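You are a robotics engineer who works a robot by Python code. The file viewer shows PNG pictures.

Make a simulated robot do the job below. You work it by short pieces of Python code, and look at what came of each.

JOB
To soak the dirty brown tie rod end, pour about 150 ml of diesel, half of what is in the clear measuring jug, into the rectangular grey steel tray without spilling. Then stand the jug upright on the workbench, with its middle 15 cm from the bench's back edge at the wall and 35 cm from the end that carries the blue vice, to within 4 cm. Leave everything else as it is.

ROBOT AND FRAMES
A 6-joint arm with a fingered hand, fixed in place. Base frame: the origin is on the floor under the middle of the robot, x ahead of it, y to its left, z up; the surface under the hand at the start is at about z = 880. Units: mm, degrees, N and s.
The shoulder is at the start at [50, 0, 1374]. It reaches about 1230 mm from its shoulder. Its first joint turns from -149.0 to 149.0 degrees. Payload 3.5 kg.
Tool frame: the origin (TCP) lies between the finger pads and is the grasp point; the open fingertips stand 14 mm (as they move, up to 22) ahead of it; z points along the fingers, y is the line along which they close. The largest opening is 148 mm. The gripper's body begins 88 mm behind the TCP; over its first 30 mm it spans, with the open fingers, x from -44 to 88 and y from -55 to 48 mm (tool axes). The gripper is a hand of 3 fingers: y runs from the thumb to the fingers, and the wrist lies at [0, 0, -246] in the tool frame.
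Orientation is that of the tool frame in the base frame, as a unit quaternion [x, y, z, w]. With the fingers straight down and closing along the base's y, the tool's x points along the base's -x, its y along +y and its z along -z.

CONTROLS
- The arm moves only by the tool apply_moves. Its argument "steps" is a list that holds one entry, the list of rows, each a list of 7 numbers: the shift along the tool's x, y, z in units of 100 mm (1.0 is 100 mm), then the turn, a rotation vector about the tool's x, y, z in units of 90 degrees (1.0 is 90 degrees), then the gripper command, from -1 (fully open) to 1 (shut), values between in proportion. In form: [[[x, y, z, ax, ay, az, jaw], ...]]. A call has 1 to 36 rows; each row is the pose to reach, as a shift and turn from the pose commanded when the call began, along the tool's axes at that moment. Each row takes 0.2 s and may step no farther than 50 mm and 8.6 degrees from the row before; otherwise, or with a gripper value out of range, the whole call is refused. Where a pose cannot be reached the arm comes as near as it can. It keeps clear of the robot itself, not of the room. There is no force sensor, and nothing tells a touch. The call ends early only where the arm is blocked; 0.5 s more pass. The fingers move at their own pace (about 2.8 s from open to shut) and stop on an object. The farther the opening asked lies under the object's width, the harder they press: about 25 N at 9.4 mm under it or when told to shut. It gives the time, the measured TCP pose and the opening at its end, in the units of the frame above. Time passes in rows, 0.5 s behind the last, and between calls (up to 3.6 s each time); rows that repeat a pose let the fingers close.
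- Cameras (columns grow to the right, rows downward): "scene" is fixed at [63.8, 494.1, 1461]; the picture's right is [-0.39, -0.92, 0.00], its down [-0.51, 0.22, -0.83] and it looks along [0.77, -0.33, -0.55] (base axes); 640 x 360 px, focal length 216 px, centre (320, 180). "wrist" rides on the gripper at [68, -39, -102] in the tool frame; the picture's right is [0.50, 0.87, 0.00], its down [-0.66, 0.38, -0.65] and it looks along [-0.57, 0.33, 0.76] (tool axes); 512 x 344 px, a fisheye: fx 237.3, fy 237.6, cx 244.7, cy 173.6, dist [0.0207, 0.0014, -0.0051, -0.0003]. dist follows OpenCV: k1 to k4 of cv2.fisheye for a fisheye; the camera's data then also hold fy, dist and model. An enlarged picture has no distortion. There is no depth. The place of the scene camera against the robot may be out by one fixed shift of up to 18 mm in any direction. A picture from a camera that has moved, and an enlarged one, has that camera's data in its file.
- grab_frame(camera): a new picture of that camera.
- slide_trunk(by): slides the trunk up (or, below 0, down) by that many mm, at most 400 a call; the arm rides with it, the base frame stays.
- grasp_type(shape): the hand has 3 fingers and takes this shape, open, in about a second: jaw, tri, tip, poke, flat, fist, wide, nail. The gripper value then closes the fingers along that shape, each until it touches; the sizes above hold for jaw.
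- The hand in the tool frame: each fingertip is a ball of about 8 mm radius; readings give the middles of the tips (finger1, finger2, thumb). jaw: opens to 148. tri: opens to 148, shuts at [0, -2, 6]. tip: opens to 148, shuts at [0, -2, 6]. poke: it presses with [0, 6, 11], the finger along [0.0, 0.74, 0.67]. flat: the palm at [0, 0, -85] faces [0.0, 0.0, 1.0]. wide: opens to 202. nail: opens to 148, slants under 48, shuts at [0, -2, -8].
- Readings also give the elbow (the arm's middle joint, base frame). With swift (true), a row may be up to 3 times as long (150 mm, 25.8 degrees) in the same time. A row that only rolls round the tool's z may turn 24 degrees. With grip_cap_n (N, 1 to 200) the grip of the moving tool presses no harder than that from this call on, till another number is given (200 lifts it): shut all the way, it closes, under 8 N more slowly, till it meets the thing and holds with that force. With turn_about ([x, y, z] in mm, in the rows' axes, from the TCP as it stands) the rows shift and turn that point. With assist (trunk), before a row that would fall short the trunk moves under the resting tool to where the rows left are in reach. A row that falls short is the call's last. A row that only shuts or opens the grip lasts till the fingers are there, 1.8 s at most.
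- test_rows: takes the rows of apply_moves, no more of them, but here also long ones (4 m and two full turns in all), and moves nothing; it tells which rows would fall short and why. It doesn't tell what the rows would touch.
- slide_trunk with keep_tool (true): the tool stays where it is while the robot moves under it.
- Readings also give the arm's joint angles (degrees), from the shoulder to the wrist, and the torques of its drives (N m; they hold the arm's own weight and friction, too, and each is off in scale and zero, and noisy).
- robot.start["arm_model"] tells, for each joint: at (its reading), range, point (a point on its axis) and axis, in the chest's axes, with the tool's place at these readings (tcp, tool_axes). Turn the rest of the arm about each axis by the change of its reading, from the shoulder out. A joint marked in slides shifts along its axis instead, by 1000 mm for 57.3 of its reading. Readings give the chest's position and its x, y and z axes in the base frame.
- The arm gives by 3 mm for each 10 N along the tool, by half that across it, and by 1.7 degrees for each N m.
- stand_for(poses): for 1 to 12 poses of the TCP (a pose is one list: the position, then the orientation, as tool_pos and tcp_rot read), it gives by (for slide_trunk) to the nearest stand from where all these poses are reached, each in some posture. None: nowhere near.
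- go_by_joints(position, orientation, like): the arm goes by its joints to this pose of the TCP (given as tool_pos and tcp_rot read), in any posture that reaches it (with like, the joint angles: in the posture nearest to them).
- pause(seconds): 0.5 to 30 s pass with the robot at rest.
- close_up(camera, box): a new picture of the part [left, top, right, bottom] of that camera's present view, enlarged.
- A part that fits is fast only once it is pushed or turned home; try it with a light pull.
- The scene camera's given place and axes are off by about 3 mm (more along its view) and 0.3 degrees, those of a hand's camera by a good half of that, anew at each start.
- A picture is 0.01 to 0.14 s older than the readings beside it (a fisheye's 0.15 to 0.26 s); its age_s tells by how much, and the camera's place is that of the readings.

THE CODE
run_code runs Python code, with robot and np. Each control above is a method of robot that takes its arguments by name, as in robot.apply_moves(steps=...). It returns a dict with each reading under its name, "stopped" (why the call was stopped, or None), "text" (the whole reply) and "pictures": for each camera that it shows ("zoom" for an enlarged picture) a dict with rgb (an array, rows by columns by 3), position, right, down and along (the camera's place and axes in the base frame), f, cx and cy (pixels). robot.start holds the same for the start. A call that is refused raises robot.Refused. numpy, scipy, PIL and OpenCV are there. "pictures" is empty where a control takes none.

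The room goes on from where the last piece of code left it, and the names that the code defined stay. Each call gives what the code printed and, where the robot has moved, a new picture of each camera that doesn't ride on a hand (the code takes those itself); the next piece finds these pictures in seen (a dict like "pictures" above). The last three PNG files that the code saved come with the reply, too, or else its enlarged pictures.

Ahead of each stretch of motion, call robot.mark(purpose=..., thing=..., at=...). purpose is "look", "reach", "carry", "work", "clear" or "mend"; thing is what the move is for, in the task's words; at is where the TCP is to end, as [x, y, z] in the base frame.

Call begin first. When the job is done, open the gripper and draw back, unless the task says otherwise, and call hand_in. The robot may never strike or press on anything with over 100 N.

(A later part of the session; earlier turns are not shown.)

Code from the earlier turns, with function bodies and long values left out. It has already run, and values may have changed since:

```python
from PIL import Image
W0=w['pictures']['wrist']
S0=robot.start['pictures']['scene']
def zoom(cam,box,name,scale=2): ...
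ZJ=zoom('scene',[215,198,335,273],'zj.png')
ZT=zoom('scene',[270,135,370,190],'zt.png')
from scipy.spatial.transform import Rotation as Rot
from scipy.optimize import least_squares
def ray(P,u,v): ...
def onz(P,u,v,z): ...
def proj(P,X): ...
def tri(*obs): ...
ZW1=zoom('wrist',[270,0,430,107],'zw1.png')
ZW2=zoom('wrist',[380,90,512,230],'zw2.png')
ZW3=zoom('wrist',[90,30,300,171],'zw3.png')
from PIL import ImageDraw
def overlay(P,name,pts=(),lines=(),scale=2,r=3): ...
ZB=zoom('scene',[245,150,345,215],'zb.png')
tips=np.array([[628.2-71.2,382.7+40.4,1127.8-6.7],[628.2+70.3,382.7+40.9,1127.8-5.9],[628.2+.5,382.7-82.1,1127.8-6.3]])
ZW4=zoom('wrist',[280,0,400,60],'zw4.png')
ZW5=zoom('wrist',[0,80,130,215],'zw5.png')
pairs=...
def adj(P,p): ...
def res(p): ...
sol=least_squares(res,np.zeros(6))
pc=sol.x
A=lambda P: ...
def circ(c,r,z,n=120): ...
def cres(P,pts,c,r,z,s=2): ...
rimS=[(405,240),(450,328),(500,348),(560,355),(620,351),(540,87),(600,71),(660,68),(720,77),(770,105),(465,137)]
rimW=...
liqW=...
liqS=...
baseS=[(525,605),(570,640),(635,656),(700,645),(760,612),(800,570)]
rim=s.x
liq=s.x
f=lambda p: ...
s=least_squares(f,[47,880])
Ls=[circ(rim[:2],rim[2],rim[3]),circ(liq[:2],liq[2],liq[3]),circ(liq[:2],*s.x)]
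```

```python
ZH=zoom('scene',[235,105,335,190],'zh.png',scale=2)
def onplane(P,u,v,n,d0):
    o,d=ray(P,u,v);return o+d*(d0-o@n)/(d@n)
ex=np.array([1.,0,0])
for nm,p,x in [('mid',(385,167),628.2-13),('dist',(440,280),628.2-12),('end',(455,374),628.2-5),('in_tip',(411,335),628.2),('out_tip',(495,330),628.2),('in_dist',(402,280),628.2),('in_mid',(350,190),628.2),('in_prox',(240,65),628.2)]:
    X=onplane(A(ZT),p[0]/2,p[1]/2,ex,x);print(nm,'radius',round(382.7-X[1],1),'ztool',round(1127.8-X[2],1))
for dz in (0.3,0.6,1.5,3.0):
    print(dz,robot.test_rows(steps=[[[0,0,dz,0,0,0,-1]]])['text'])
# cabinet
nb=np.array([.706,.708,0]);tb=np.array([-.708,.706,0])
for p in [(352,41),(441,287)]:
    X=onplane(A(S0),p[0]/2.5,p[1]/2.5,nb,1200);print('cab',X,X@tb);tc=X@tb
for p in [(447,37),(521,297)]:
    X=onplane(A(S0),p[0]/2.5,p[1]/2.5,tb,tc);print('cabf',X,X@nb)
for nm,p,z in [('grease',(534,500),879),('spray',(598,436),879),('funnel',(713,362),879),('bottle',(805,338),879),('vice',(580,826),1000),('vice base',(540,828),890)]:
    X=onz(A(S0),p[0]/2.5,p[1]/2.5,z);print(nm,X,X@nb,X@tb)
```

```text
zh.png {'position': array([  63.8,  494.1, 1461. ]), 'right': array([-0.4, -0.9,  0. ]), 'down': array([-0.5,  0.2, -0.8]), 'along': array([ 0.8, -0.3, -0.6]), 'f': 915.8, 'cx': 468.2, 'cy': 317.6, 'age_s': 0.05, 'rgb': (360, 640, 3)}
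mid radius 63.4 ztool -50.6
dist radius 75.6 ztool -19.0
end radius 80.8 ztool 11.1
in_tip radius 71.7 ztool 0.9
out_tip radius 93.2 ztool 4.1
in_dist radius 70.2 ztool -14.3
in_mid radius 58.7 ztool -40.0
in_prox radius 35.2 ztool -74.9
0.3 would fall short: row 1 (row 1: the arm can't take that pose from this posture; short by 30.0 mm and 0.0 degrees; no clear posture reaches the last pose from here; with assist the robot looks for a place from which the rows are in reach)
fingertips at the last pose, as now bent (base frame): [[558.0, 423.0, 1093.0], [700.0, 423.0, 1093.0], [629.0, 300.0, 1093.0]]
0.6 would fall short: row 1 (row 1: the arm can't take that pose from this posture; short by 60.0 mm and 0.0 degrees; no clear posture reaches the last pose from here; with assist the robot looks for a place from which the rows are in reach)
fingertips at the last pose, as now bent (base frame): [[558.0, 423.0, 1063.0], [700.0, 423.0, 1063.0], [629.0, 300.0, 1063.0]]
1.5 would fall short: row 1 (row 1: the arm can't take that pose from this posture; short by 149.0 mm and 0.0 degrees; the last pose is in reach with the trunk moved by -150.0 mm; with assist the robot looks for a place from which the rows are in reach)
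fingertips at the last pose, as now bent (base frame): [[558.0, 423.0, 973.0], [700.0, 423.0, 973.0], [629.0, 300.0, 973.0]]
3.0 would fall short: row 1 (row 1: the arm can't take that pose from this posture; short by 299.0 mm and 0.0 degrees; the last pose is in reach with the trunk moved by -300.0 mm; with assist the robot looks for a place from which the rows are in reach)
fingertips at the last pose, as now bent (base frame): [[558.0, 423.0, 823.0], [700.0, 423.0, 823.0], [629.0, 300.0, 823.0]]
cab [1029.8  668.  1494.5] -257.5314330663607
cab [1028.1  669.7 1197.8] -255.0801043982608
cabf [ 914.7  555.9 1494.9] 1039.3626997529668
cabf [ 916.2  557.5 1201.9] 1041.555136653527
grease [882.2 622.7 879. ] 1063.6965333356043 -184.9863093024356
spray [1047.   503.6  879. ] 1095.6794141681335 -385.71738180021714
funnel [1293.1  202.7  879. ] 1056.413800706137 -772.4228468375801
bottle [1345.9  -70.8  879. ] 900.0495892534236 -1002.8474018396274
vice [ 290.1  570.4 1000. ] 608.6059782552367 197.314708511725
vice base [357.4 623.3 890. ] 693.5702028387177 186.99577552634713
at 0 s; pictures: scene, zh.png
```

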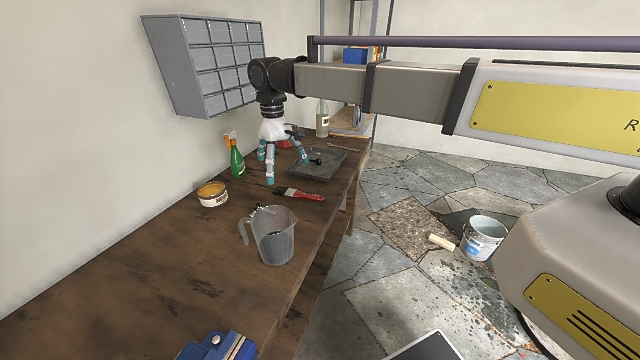

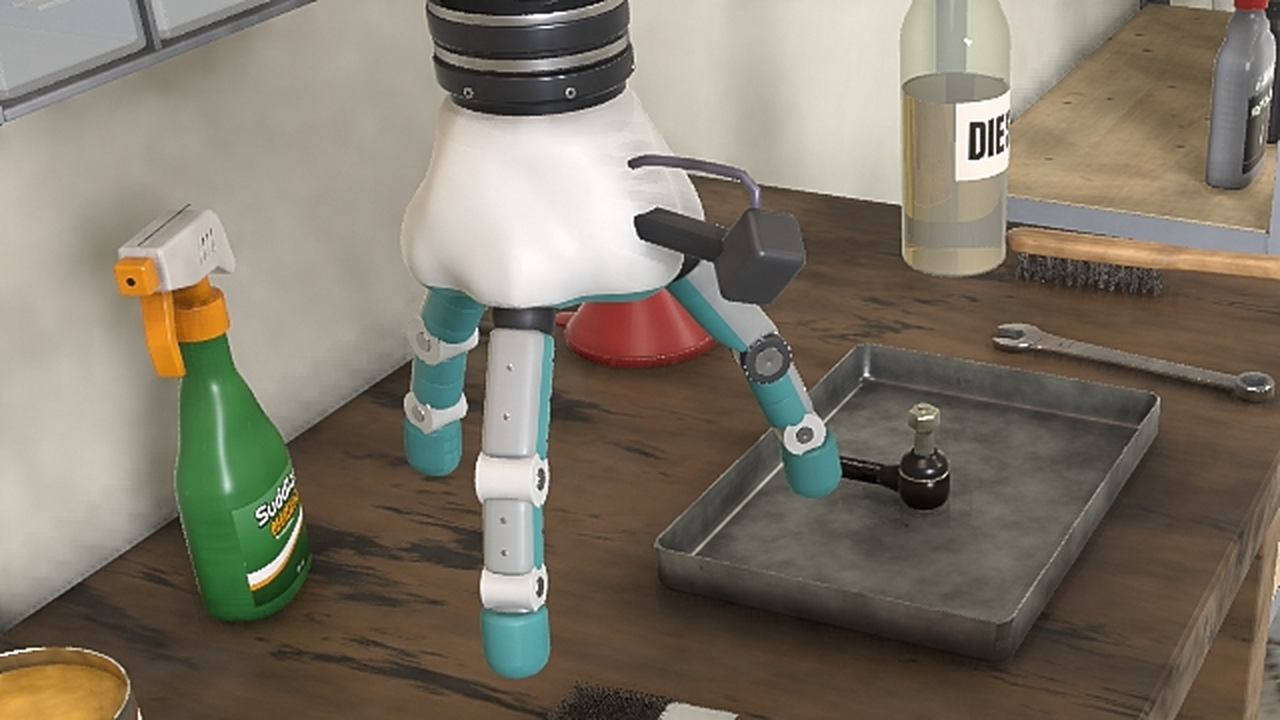

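```python
c0=np.array([520.05,440.3])
ZW6=zoom('wrist',[290,0,470,60],'zw6.png')
def pol(X): 
    d=X[:2]-c0; return round(np.hypot(*d),1),round(np.degrees(np.arctan2(d[1],d[0]))%360,1),round(X[2],1)
print('W spout',[pol(onz(ZW2,u/2,v/2,1025)) for u,v in [(612,230),(622,205),(635,187),(646,179),(655,177),(668,180),(690,185),(715,188),(735,195),(755,213)]])
print('S spout',[pol(onz(A(ZJ),u/2,v/2,1025)) for u,v in [(770,105),(810,150),(838,180),(853,198),(857,212),(850,230),(830,248),(790,272),(750,297),(700,328)]])
def oncone(P,u,v,which,dr=0):
    o,d=ray(P,u,v);ts=np.arange(50,900,0.1);X=o+ts[:,None]*d
    f=np.hypot(*(X[:,:2]-c0).T)-(58.8+dr+(X[:,2]-1025)*0.07)
    i=np.where(np.diff(np.sign(f)))[0]
    return X[i[which]]
print('handle root',[pol(oncone(ZW1,u/2,v/2,-1)) for u,v in [(330,770),(375,762),(415,750),(380,735)]])
for nm,(u,v) in dict(m1000=(705,129),m875=(722,163),m750=(712,193),m625=(726,229),m500=(718,259),m375=(730,296)).items():
    print(nm,pol(oncone(A(ZJ),u/2,v/2,-1,0.8)))
hd=np.radians(58);nh=np.array([-np.sin(hd),np.cos(hd),0])
print('handle',[pol(onplane(A(ZJ),u/2,v/2,nh,c0@nh[:2])) for u,v in [(430,215),(380,215),(335,215),(308,260),(335,350),(364,440)]])
```

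```text
zw6.png {'position': array([ 561.2,  343.7, 1232.3]), 'right': array([-0.5,  0.9, -0. ]), 'down': array([0.7, 0.4, 0.7]), 'along': array([ 0.6,  0.3, -0.8]), 'f': 264.4, 'cx': -55.3, 'cy': 567.0, 'age_s': 0.163, 'rgb': (512, 512, 3)}
W spout [(np.float64(65.2), np.float64(256.3), np.float64(1025.0)), (np.float64(69.7), np.float64(249.3), np.float64(1025.0)), (np.float64(71.5), np.float64(243.1), np.float64(1025.0)), (np.float64(71.1), np.float64(238.7), np.float64(1025.0)), (np.float64(69.7), np.float64(235.3), np.float64(1025.0)), (np.float64(66.0), np.float64(230.0), np.float64(1025.0)), (np.float64(61.3), np.float64(219.7), np.float64(1025.0)), (np.float64(59.6), np.float64(206.8), np.float64(1025.0)), (np.float64(59.2), np.float64(195.1), np.float64(1025.0)), (np.float64(59.2), np.float64(179.5), np.float64(1025.0))]
S spout [(np.float64(57.5), np.float64(293.5), np.float64(1025.0)), (np.float64(58.1), np.float64(268.9), np.float64(1025.0)), (np.float64(64.0), np.float64(255.0), np.float64(1025.0)), (np.float64(68.4), np.float64(248.2), np.float64(1025.0)), (np.float64(70.2), np.float64(243.5), np.float64(1025.0)), (np.float64(69.6), np.float64(237.5), np.float64(1025.0)), (np.float64(66.3), np.float64(230.8), np.float64(1025.0)), (np.float64(60.1), np.float64(219.6), np.float64(1025.0)), (np.float64(57.1), np.float64(206.6), np.float64(1025.0)), (np.float64(57.5), np.float64(190.1), np.float64(1025.0))]
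handle root [(np.float64(57.1), np.float64(33.0), np.float64(1000.7)), (np.float64(57.0), np.float64(44.2), np.float64(1000.1)), (np.float64(57.1), np.float64(53.5), np.float64(1000.5)), (np.float64(56.1), np.float64(50.6), np.float64(986.7))]
m1000 (np.float64(58.0), np.float64(321.5), np.float64(1002.4))
m875 (np.float64(57.1), np.float64(316.4), np.float64(990.0))
m750 (np.float64(56.2), np.float64(321.0), np.float64(976.4))
m625 (np.float64(55.2), np.float64(316.8), np.float64(962.5))
m500 (np.float64(54.2), np.float64(320.8), np.float64(948.4))
m375 (np.float64(53.2), np.float64(317.3), np.float64(933.2))
handle [(np.float64(59.2), np.float64(58.0), np.float64(1010.6)), (np.float64(75.4), np.float64(58.0), np.float64(1008.1)), (np.float64(90.1), np.float64(58.0), np.float64(1005.9)), (np.float64(103.2), np.float64(58.0), np.float64(984.9)), (np.float64(102.8), np.float64(58.0), np.float64(945.0)), (np.float64(101.6), np.float64(58.0), np.float64(902.3))]
at 0 s; pictures: zw6.png
```

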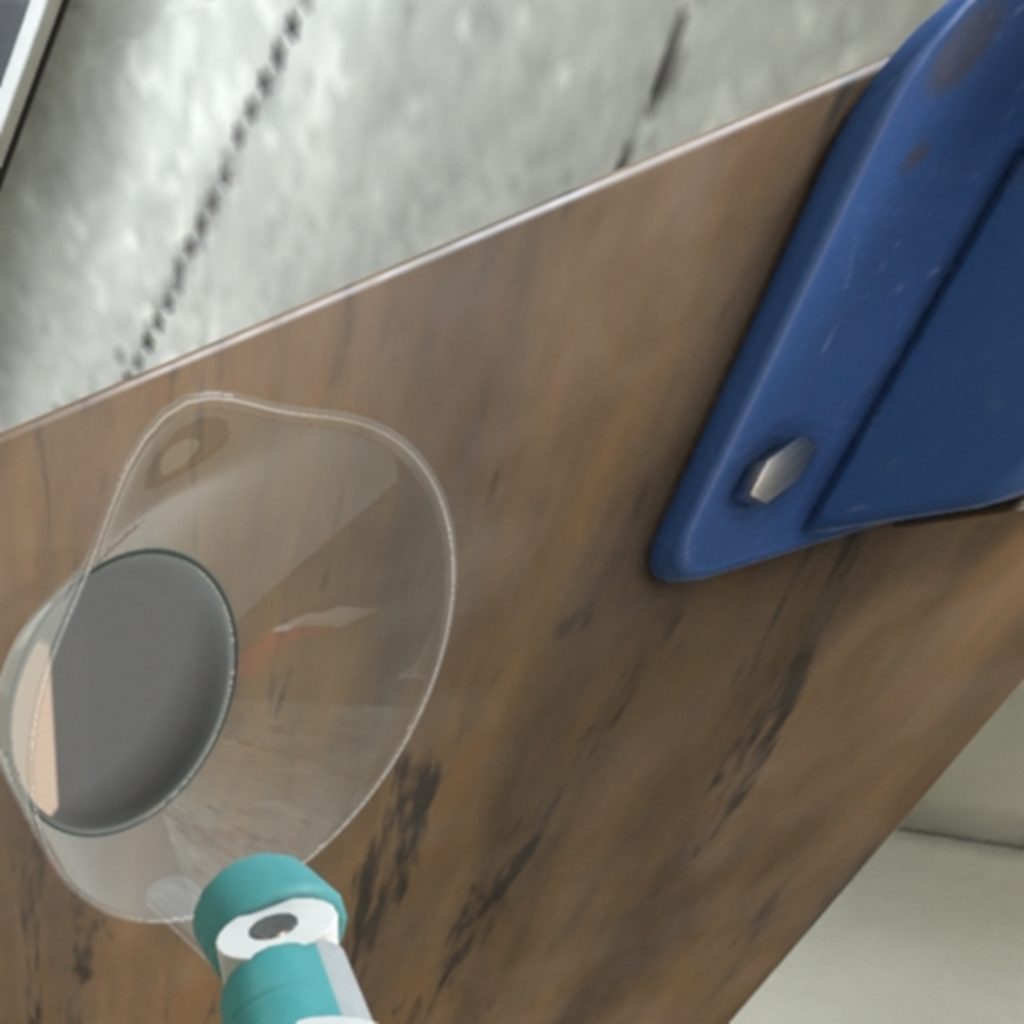

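```python
L=245.7
cmdP=np.array([628.2,382.7,1127.8]);cmdR=Rot.from_quat([0,1,0,0])
def Rdown(psi):
    p=np.radians(psi);x=np.array([np.cos(p),np.sin(p),0]);z=np.array([0,0,-1.]);return Rot.from_matrix(np.c_[x,np.cross(z,x),z])
def rows_for(poses,jaw):
    out=[]
    for i,(p,R) in enumerate(poses):
        j=jaw[i] if np.ndim(jaw) else jaw
        out.append([*(cmdR.inv().apply(p-cmdP)/100),*(np.degrees((cmdR.inv()*R).as_rotvec())/90),j])
    return [[[float(v) for v in r] for r in out]]
def go(poses,jaw,**kw):
    global cmdP,cmdR,last
    last=robot.apply_moves(steps=rows_for(poses,jaw),**kw)
    cmdP,cmdR=np.array(poses[-1][0]),poses[-1][1]
    print(last['text']);return last
def trunk(by):
    global cmdP,last
    last=robot.slide_trunk(by=float(by));cmdP=cmdP+[0,0,by];print(last['text']);return last
def ease(n,a=0.25):
    t=(np.arange(n)+.5)/n;v=np.minimum(1,np.minimum(t,1-t)/a);v=np.sin(v*np.pi/2)**2*0.9+0.1;return np.cumsum(v)/v.sum()
psi_g=242+185-360
P1=np.array([*c0,1127.8])
poses=[(cmdP+(P1-cmdP)*s,Rdown(180+(psi_g-180)*s)) for s in ease(18)]
t=robot.test_rows(steps=rows_for(poses,-1));print(t['text'])
if 'fall short' not in t['text'] or 'no row' in t['text'].lower():
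    robot.mark(purpose='reach',thing='clear measuring jug',at=[520,440,1013])
    go(poses,-1)
    W1=robot.grab_frame(camera='wrist')['pictures']['wrist']
    overlay(W1,'w1.png',lines=Ls)
    ZA=zoom('wrist',[130,20,360,250],'za.png')
    overlay(ZA,'za.png',lines=Ls)
```

```text
every row is in reach
fingertips at the last pose, as now bent (base frame): [[586.0, 489.0, 1123.0], [530.0, 358.0, 1123.0], [445.0, 472.0, 1123.0]]
time: 4.0
tool_pos: [520.5, 439.7, 1129.5]
tcp_rot: [0.833, 0.553, -0.001, 0.003]
opening: 147.7
shape: jaw
fingertips: [[71.2, 40.4, 6.7], [-70.3, 40.9, 5.9], [-0.5, -82.1, 6.3]]
joint angles: [-43.1, 0.0, 5.1, 6.6, -0.2, -90.1, 66.0]
joint torques: [-0.21, 0.03, -0.16, 0.17, 0.06, -0.01, -0.05]
elbow: [449.8, 369.6, 1374.8]
joints allow a turn about the tool's z of: [100.0, -230.0]
trunk travel left (down, up): [-889.0, 81.0]
chest position: [0.2, 0.3, 1374.2]
chest axes: [[1.0, 0.0, 0.0001], [0.0, 1.0, -0.0001], [-0.0001, 0.0001, 1.0]]
za.png {'position': array([ 511.1,  518. , 1231.8]), 'right': array([1. , 0.1, 0. ]), 'down': array([ 0.1, -0.7,  0.7]), 'along': array([ 0.1, -0.7, -0.8]), 'f': 416.1, 'cx': 255.1, 'cy': 351.6, 'age_s': 0.175, 'rgb': (512, 512, 3)}
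at 4 s; pictures: scene, w1.png, za.png
```

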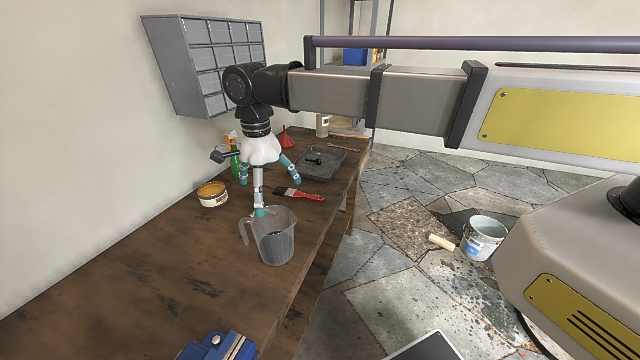

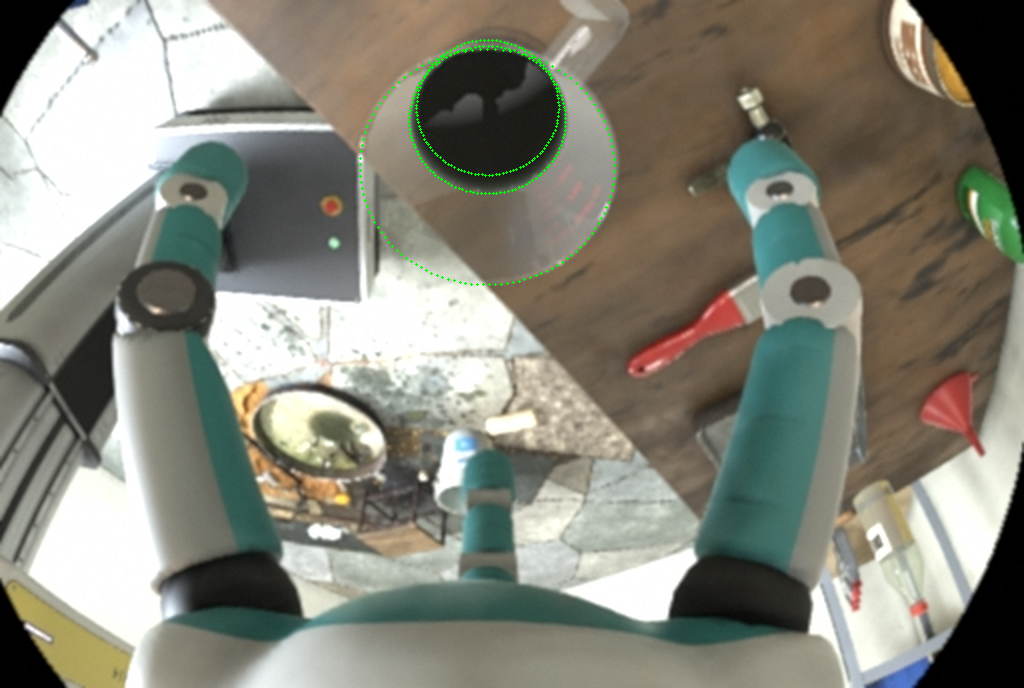

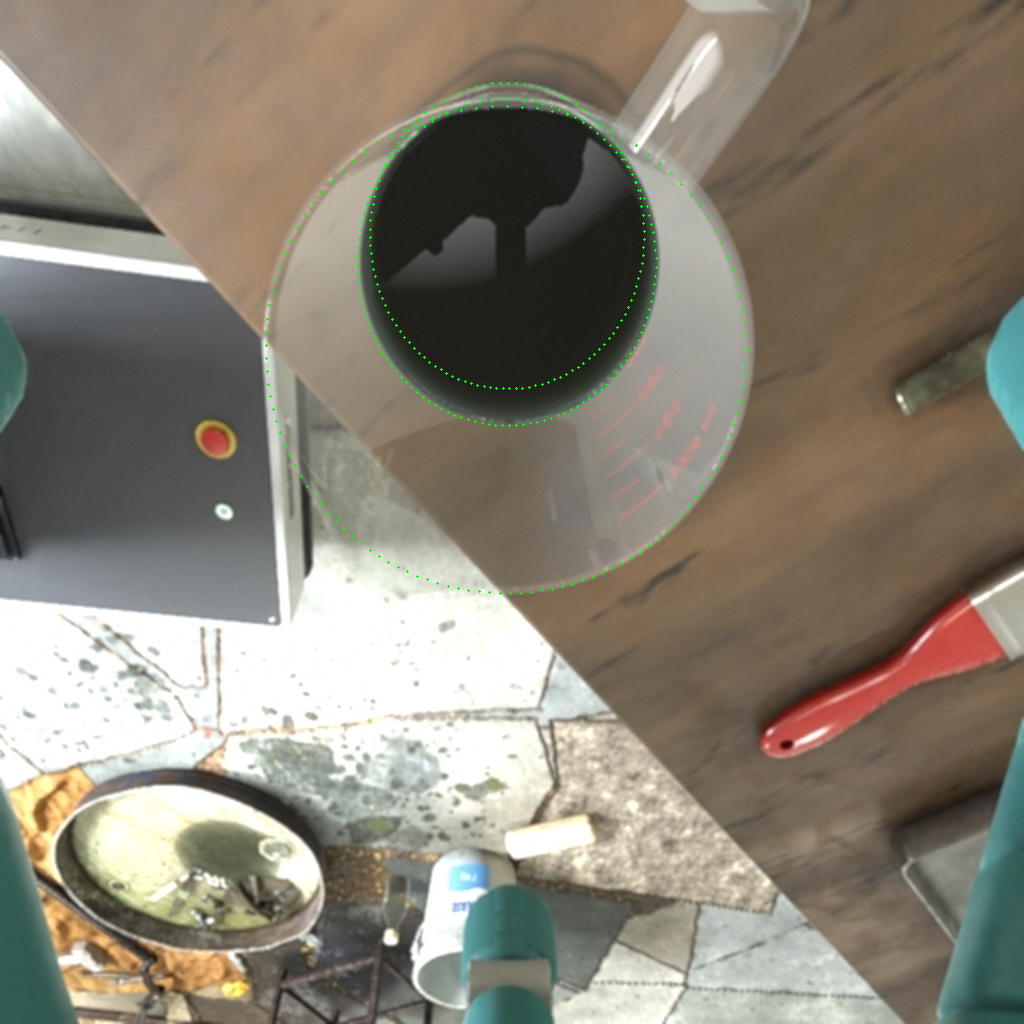

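```python
fl=lambda t:[float(x) for x in t]
for p in [(617,118),(685,10),(700,180),(790,55)]:
    X=onz(ZA,p[0]/2,p[1]/2,1010);d=X[:2]-c0;a=np.radians(62)
    print(fl(pol(X)),'lateral',round(d@[-np.sin(a),np.cos(a)],1))
print(tri((ZA,786/2,744/2),(ZW3,225/2,349/2)), tri((ZA,786/2,744/2),(ZW3,225/2,349/2),(A(ZB),924/2,528/2)))
ZA2=zoom('wrist',[380,90,512,230],'za2.png')
ZT2=zoom('scene',[270,135,370,190],'zt2.png')
ZH2=zoom('scene',[205,130,345,270],'zh2.png')
tips1=np.array([last['tool_pos']+Rot.from_quat(last['tcp_rot']).apply(t) for t in last['fingertips']])
overlay(A(ZH2),'zh2.png',pts=tips1,lines=Ls)
```

```text
[60.2, 73.3, 1010.0] lateral 11.8
[82.0, 70.5, 1010.0] lateral 12.2
[62.1, 51.6, 1010.0] lateral -11.2
[89.1, 55.0, 1010.0] lateral -10.9
(array([707.5, 211.7, 890.2]), [0.7, 0.7]) (array([706.4, 213.6, 892.9]), [0.6, 1.2, 0.6])
za2.png {'position': array([ 511.1,  518. , 1231.8]), 'right': array([1. , 0.1, 0. ]), 'down': array([ 0.1, -0.7,  0.7]), 'along': array([ 0.1, -0.7, -0.8]), 'f': 119.4, 'cx': 255.8, 'cy': 255.8, 'age_s': 0.175, 'rgb': (512, 512, 3)}
zt2.png {'position': array([  63.8,  494.1, 1461. ]), 'right': array([-0.4, -0.9,  0. ]), 'down': array([-0.5,  0.2, -0.8]), 'along': array([ 0.8, -0.3, -0.6]), 'f': 1383.8, 'cx': 320.0, 'cy': 292.0, 'age_s': 0.029, 'rgb': (360, 640, 3)}
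zh2.png {'position': array([  63.8,  494.1, 1461. ]), 'right': array([-0.4, -0.9,  0. ]), 'down': array([-0.5,  0.2, -0.8]), 'along': array([ 0.8, -0.3, -0.6]), 'f': 556.0, 'cx': 435.7, 'cy': 128.6, 'age_s': 0.029, 'rgb': (360, 640, 3)}
at 4 s; pictures: za2.png, zt2.png, zh2.png
```

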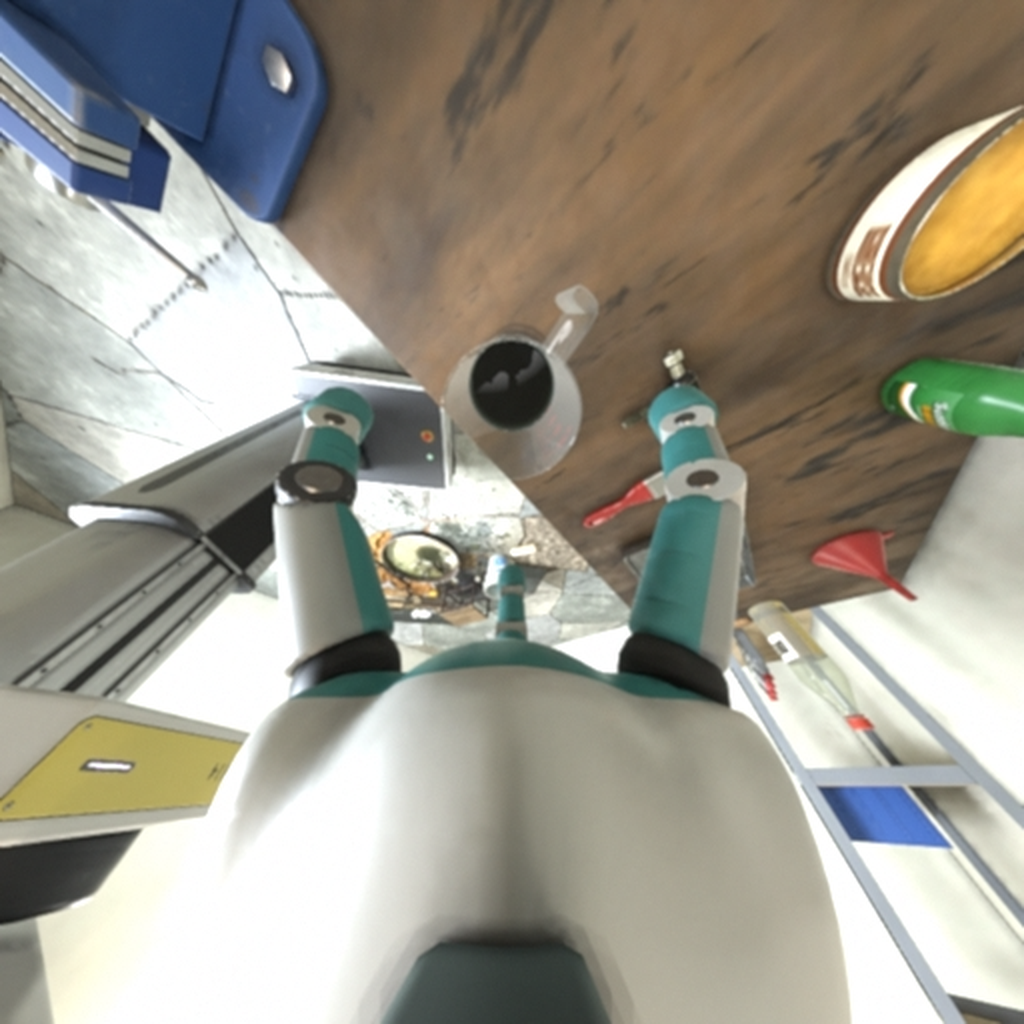

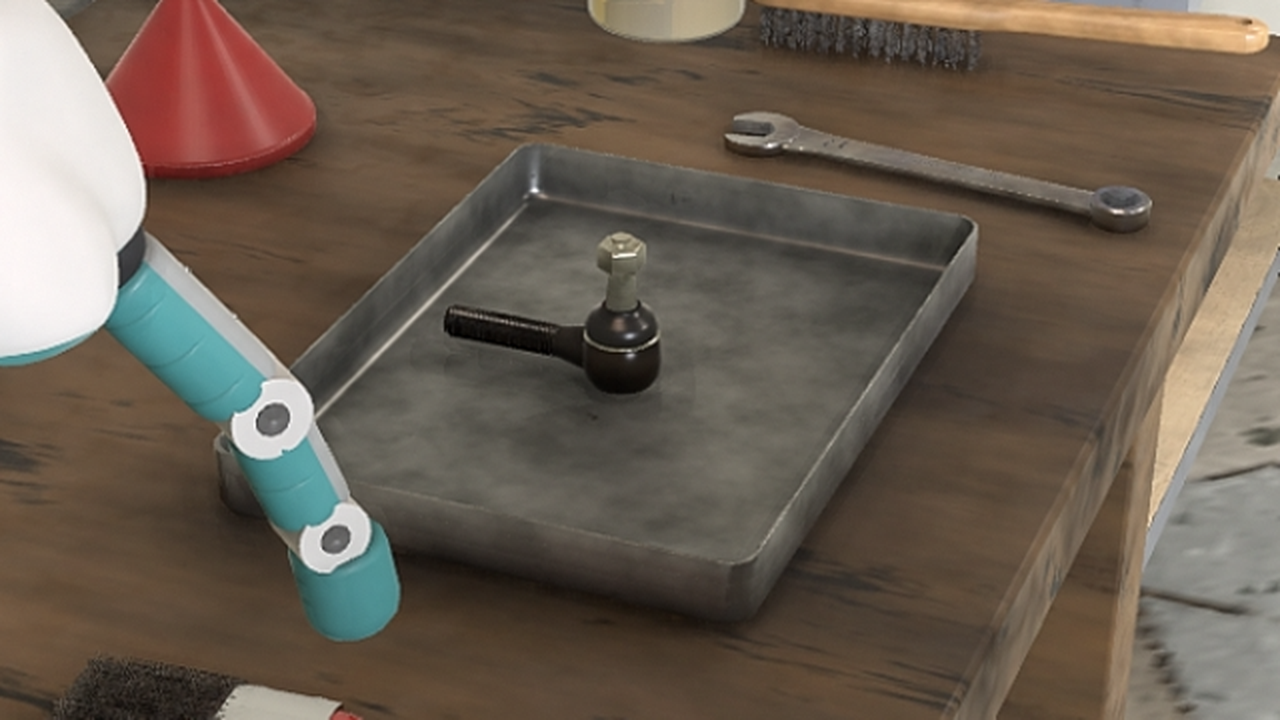

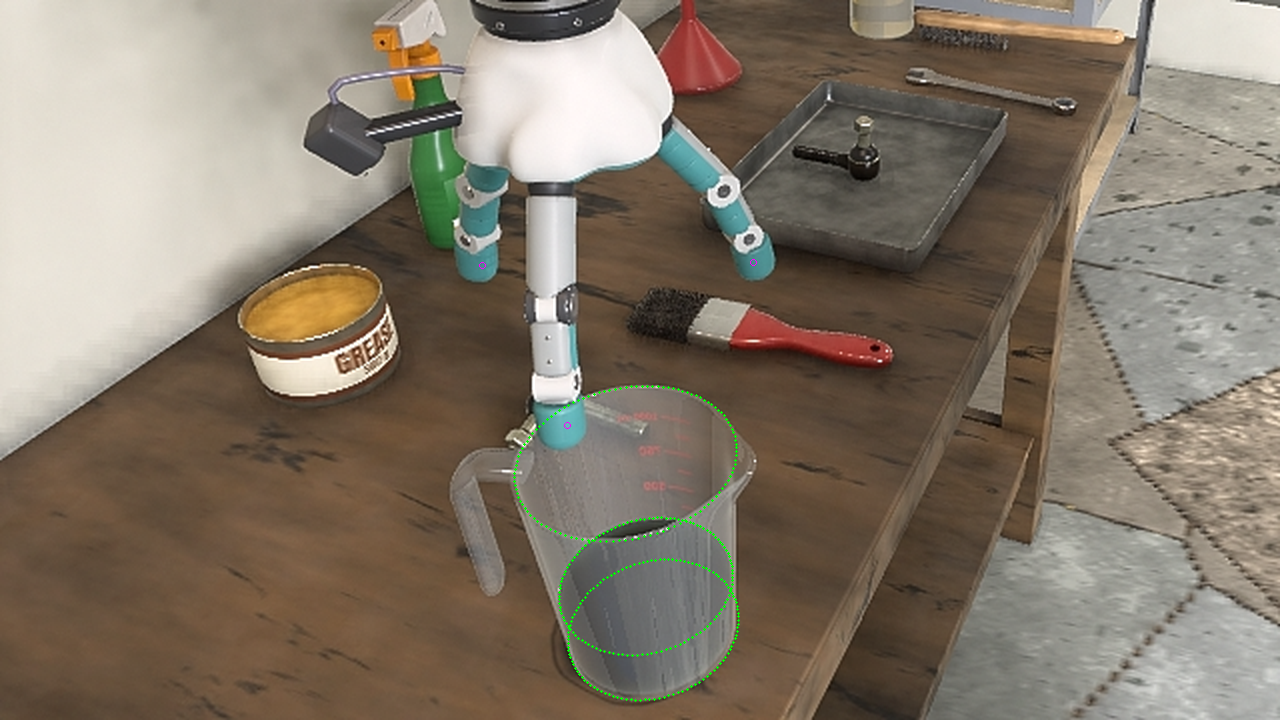

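```python
robot.mark(purpose='reach',thing='clear measuring jug',at=[520,440,1011])
trunk(-118)
W2=robot.grab_frame(camera='wrist')['pictures']['wrist']
overlay(W2,'w2.png',lines=Ls)
ZG=zoom('scene',[215,170,335,273],'zg.png')
```

```text
time: 5.9
tool_pos: [519.4, 439.7, 1011.3]
tcp_rot: [0.833, 0.554, -0.001, 0.003]
opening: 147.7
shape: jaw
fingertips: [[71.2, 40.4, 6.7], [-70.3, 40.9, 5.9], [-0.5, -82.1, 6.3]]
joint angles: [-43.1, 0.0, 5.1, 6.6, -0.2, -90.1, 65.9]
joint torques: [-0.2, -0.01, -0.02, -0.08, 0.03, 0.03, -0.01]
elbow: [445.5, 372.0, 1256.8]
trunk travel left (down, up): [-771.0, 199.0]
chest position: [-0.1, 0.3, 1257.1]
chest axes: [[1.0, 0.0, 0.0], [0.0, 1.0, 0.0], [0.0, 0.0, 1.0]]
zg.png {'position': array([  63.8,  494.1, 1461. ]), 'right': array([-0.4, -0.9,  0. ]), 'down': array([-0.5,  0.2, -0.8]), 'along': array([ 0.8, -0.3, -0.6]), 'f': 755.7, 'cx': 477.3, 'cy': 35.0, 'age_s': 0.037, 'rgb': (360, 640, 3)}
at 6 s; pictures: scene, w2.png, zg.png
```

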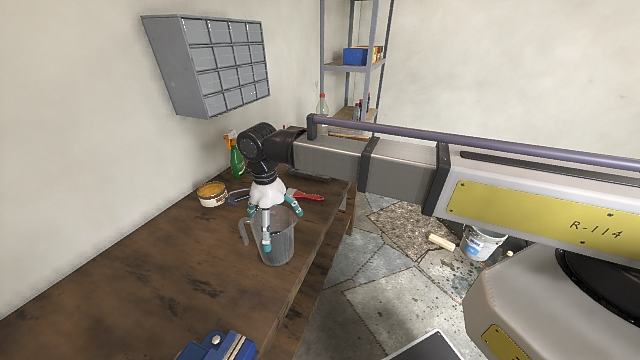

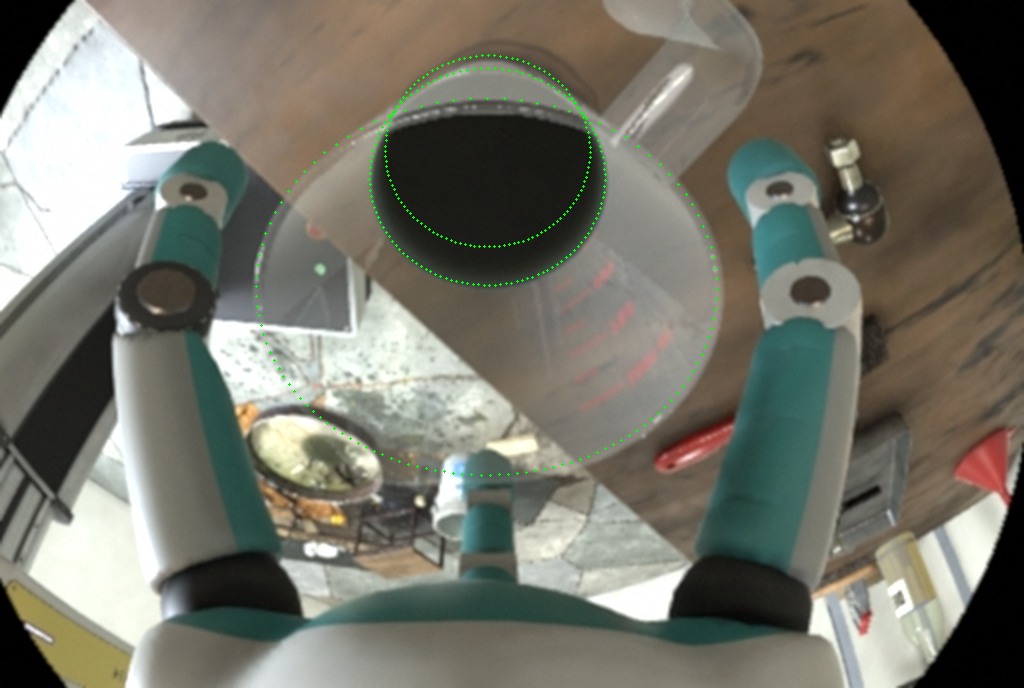

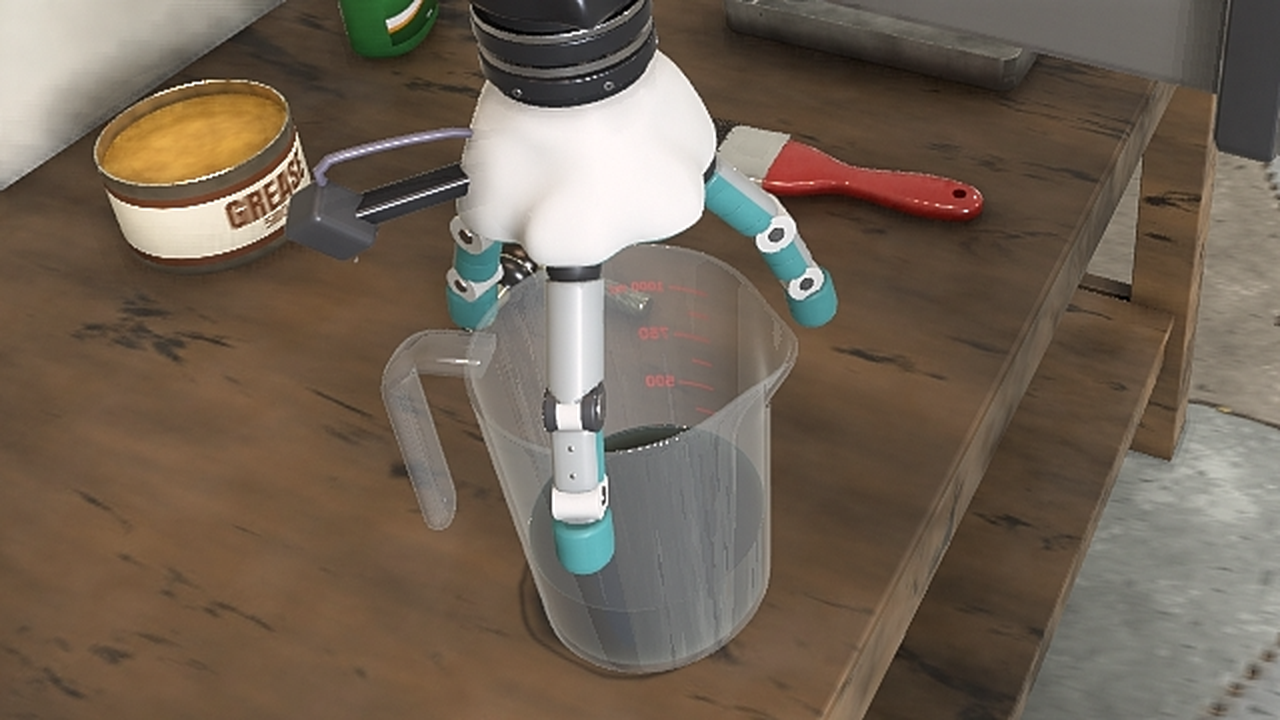

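```python
ZP=zoom('wrist',[110,15,380,260],'zp.png')
go([(cmdP,cmdR)],1.0)
W3=robot.grab_frame(camera='wrist')['pictures']['wrist']
overlay(W3,'w3.png',lines=Ls)
ZG2=zoom('scene',[215,170,335,273],'zg2.png')
```

```text
zp.png {'position': array([ 511.2,  516. , 1114.9]), 'right': array([1. , 0.1, 0. ]), 'down': array([ 0.1, -0.7,  0.7]), 'along': array([ 0.1, -0.7, -0.8]), 'f': 336.5, 'cx': 255.1, 'cy': 334.4, 'age_s': 0.184, 'rgb': (512, 512, 3)}
time: 8.3
tool_pos: [519.7, 439.8, 1011.1]
tcp_rot: [0.833, 0.553, -0.001, 0.003]
opening: 110.8
shape: jaw
fingertips: [[55.8, 31.9, 6.2], [-55.2, 31.4, 6.6], [0.9, -62.1, 6.1]]
joint angles: [-43.2, 0.0, 5.1, 6.6, -0.3, -90.1, 65.9]
joint torques: [-0.38, -0.02, 0.82, 0.72, 0.04, 0.07, 0.01]
elbow: [445.5, 372.0, 1256.8]
joints allow a turn about the tool's z of: [100.0, -230.0]
trunk travel left (down, up): [-771.0, 199.0]
chest position: [0.1, 0.5, 1257.1]
chest axes: [[1.0, 0.0, -0.0001], [0.0, 1.0, -0.0002], [0.0001, 0.0002, 1.0]]
zg2.png {'position': array([  63.8,  494.1, 1461. ]), 'right': array([-0.4, -0.9,  0. ]), 'down': array([-0.5,  0.2, -0.8]), 'along': array([ 0.8, -0.3, -0.6]), 'f': 755.7, 'cx': 477.3, 'cy': 35.0, 'age_s': 0.028, 'rgb': (360, 640, 3)}
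at 8 s; pictures: scene, zp.png, w3.png, zg2.png
```

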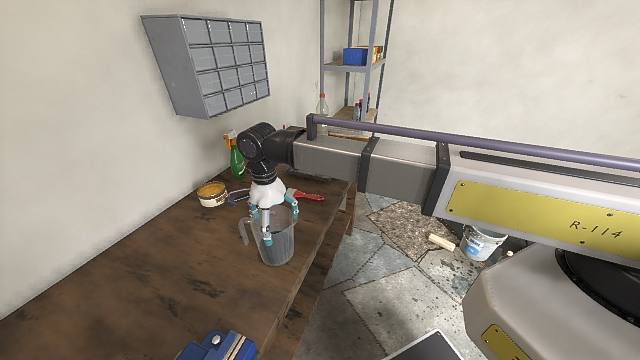

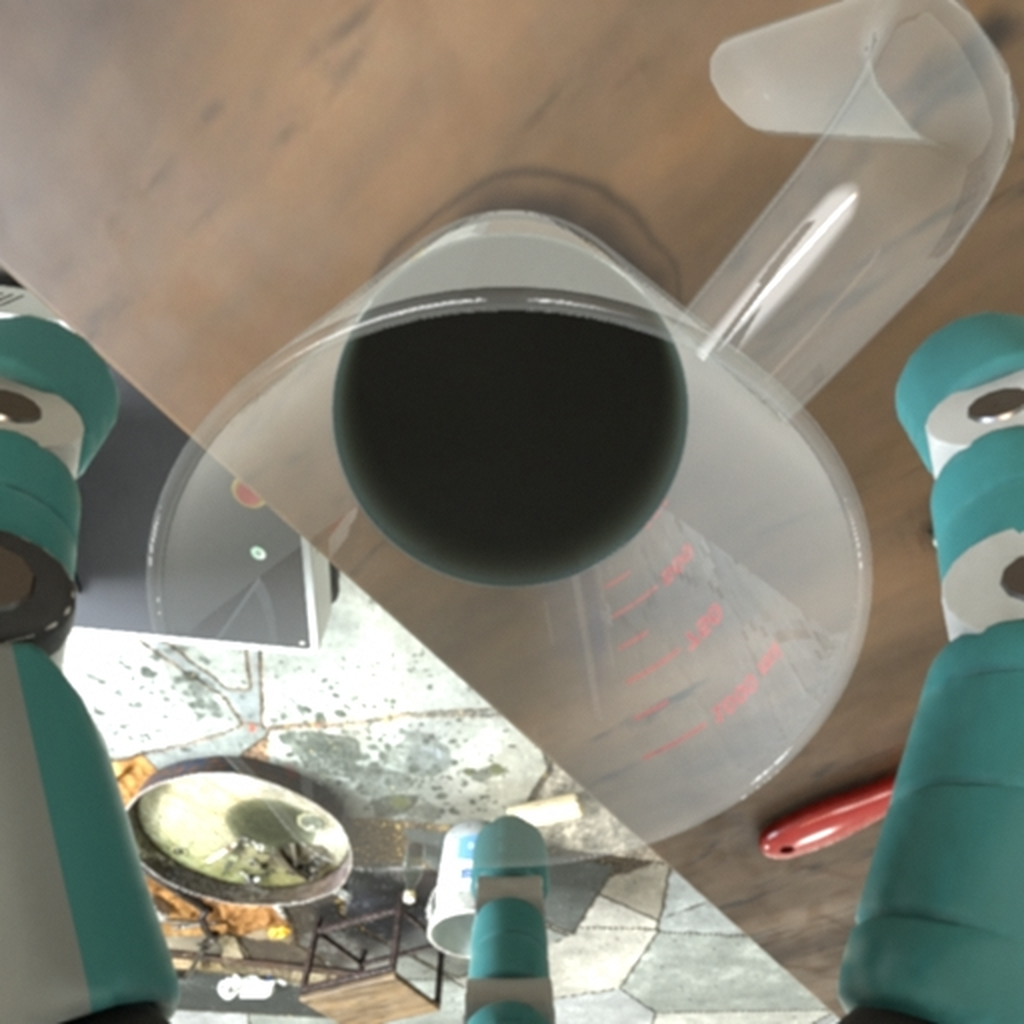

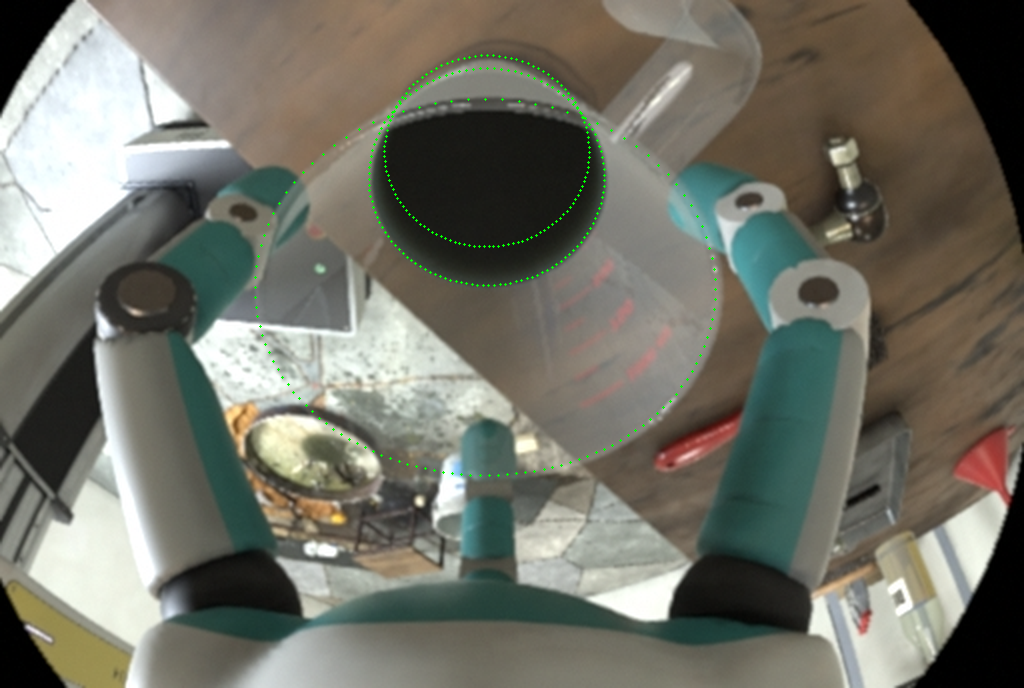

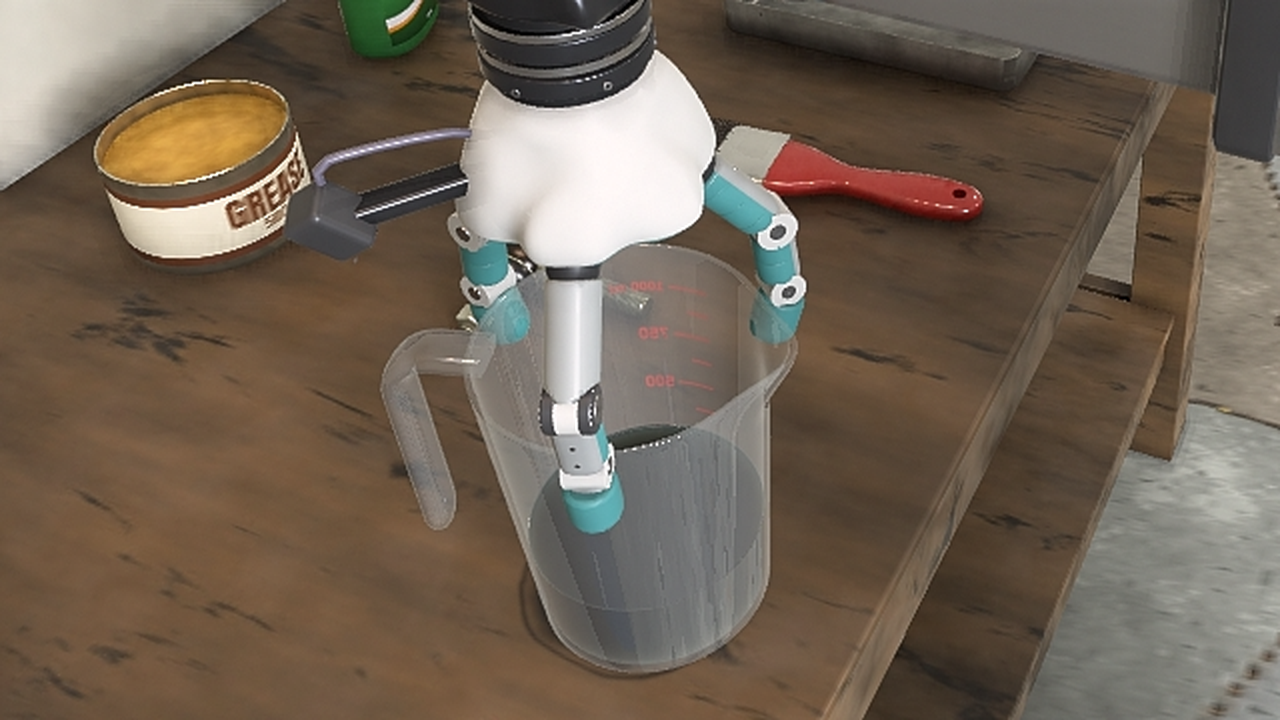

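```python
def meas(r): return np.array(r['tool_pos']),Rot.from_quat(r['tcp_rot'])
def toolpose_from_cam(P):
    # tool pose that belongs to a wrist picture (finer than the rounded quaternion)
    C=np.c_[P['right'],P['down'],P['along']]
    R=C@Ct.T; return P['position']-R@ct,R
Ct=Rot.from_quat([0,1,0,0]).as_matrix().T@np.c_[W0['right'],W0['down'],W0['along']]
ct=np.array([68,-39,-102.])
ZP1=zoom('wrist',[110,15,380,260],'zp1.png')
# jug frame: origin at the middle of the underside, x to the spout, z up; kept in the camera's frame
az0=242.2
Rj0=Rot.from_euler('z',az0,degrees=True).as_matrix();oj0=np.array([*c0,879.])
Cg=np.c_[W3['right'],W3['down'],W3['along']]
Rj_c=Cg.T@Rj0;oj_c=Cg.T@(oj0-W3['position'])
def jugpose(P,dp=np.zeros(6)):
    C=np.c_[P['right'],P['down'],P['along']]
    R=C@Rj_c;o=P['position']+C@oj_c
    piv=np.array([0,0,126.])
    R2=R@Rot.from_rotvec(np.radians(dp[3:])).as_matrix()
    return o+R@(piv+dp[:3])-R2@piv,R2
def juglines(P,dp=np.zeros(6)):
    o,R=jugpose(P,dp)
    ls=[circ([0,0],58.8,146),circ([0,0],47.2,4.5)]
    return [l@R.T+o for l in ls]
robot.mark(purpose='carry',thing='clear measuring jug',at=[520,440,1071])
trunk(60)
ZP2=zoom('wrist',[110,15,380,260],'zp2.png')
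overlay(ZP2,'zp2.png',lines=juglines(ZP2))
overlay(ZP1,'zp1.png',lines=juglines(ZP1))
ZG3=zoom('scene',[215,160,335,273],'zg3.png')
overlay(A(ZG3),'zg3.png',lines=juglines(ZP2))
```

```text
zp1.png {'position': array([ 511.5,  516.3, 1114.7]), 'right': array([1. , 0.1, 0. ]), 'down': array([ 0.1, -0.7,  0.7]), 'along': array([ 0.1, -0.7, -0.8]), 'f': 336.5, 'cx': 255.1, 'cy': 334.4, 'age_s': 0.174, 'rgb': (512, 512, 3)}
time: 9.6
tool_pos: [521.8, 440.5, 1072.0]
tcp_rot: [0.833, 0.554, -0.001, 0.004]
opening: 108.6
shape: jaw
fingertips: [[53.5, 34.0, 5.9], [-51.4, 28.9, 7.2], [0.7, -65.1, 6.5]]
joint angles: [-43.1, 0.0, 5.1, 6.6, -0.3, -90.1, 65.9]
joint torques: [-0.45, 0.0, -0.16, 0.34, 0.03, 0.0, 0.01]
elbow: [446.7, 369.4, 1317.4]
trunk travel left (down, up): [-831.0, 139.0]
chest position: [-0.3, 0.5, 1317.4]
chest axes: [[1.0, 0.0, -0.0002], [0.0, 1.0, -0.0003], [0.0002, 0.0003, 1.0]]
zp2.png {'position': array([ 510.5,  518.2, 1174.6]), 'right': array([ 1. ,  0.1, -0. ]), 'down': array([ 0.1, -0.7,  0.7]), 'along': array([ 0.1, -0.7, -0.8]), 'f': 336.5, 'cx': 255.1, 'cy': 334.4, 'age_s': 0.178, 'rgb': (512, 512, 3)}
zg3.png {'position': array([  63.8,  494.1, 1461. ]), 'right': array([-0.4, -0.9,  0. ]), 'down': array([-0.5,  0.2, -0.8]), 'along': array([ 0.8, -0.3, -0.6]), 'f': 688.9, 'cx': 463.4, 'cy': 63.7, 'age_s': 0.032, 'rgb': (360, 640, 3)}
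at 10 s; pictures: scene, zp2.png, zp1.png, zg3.png
```

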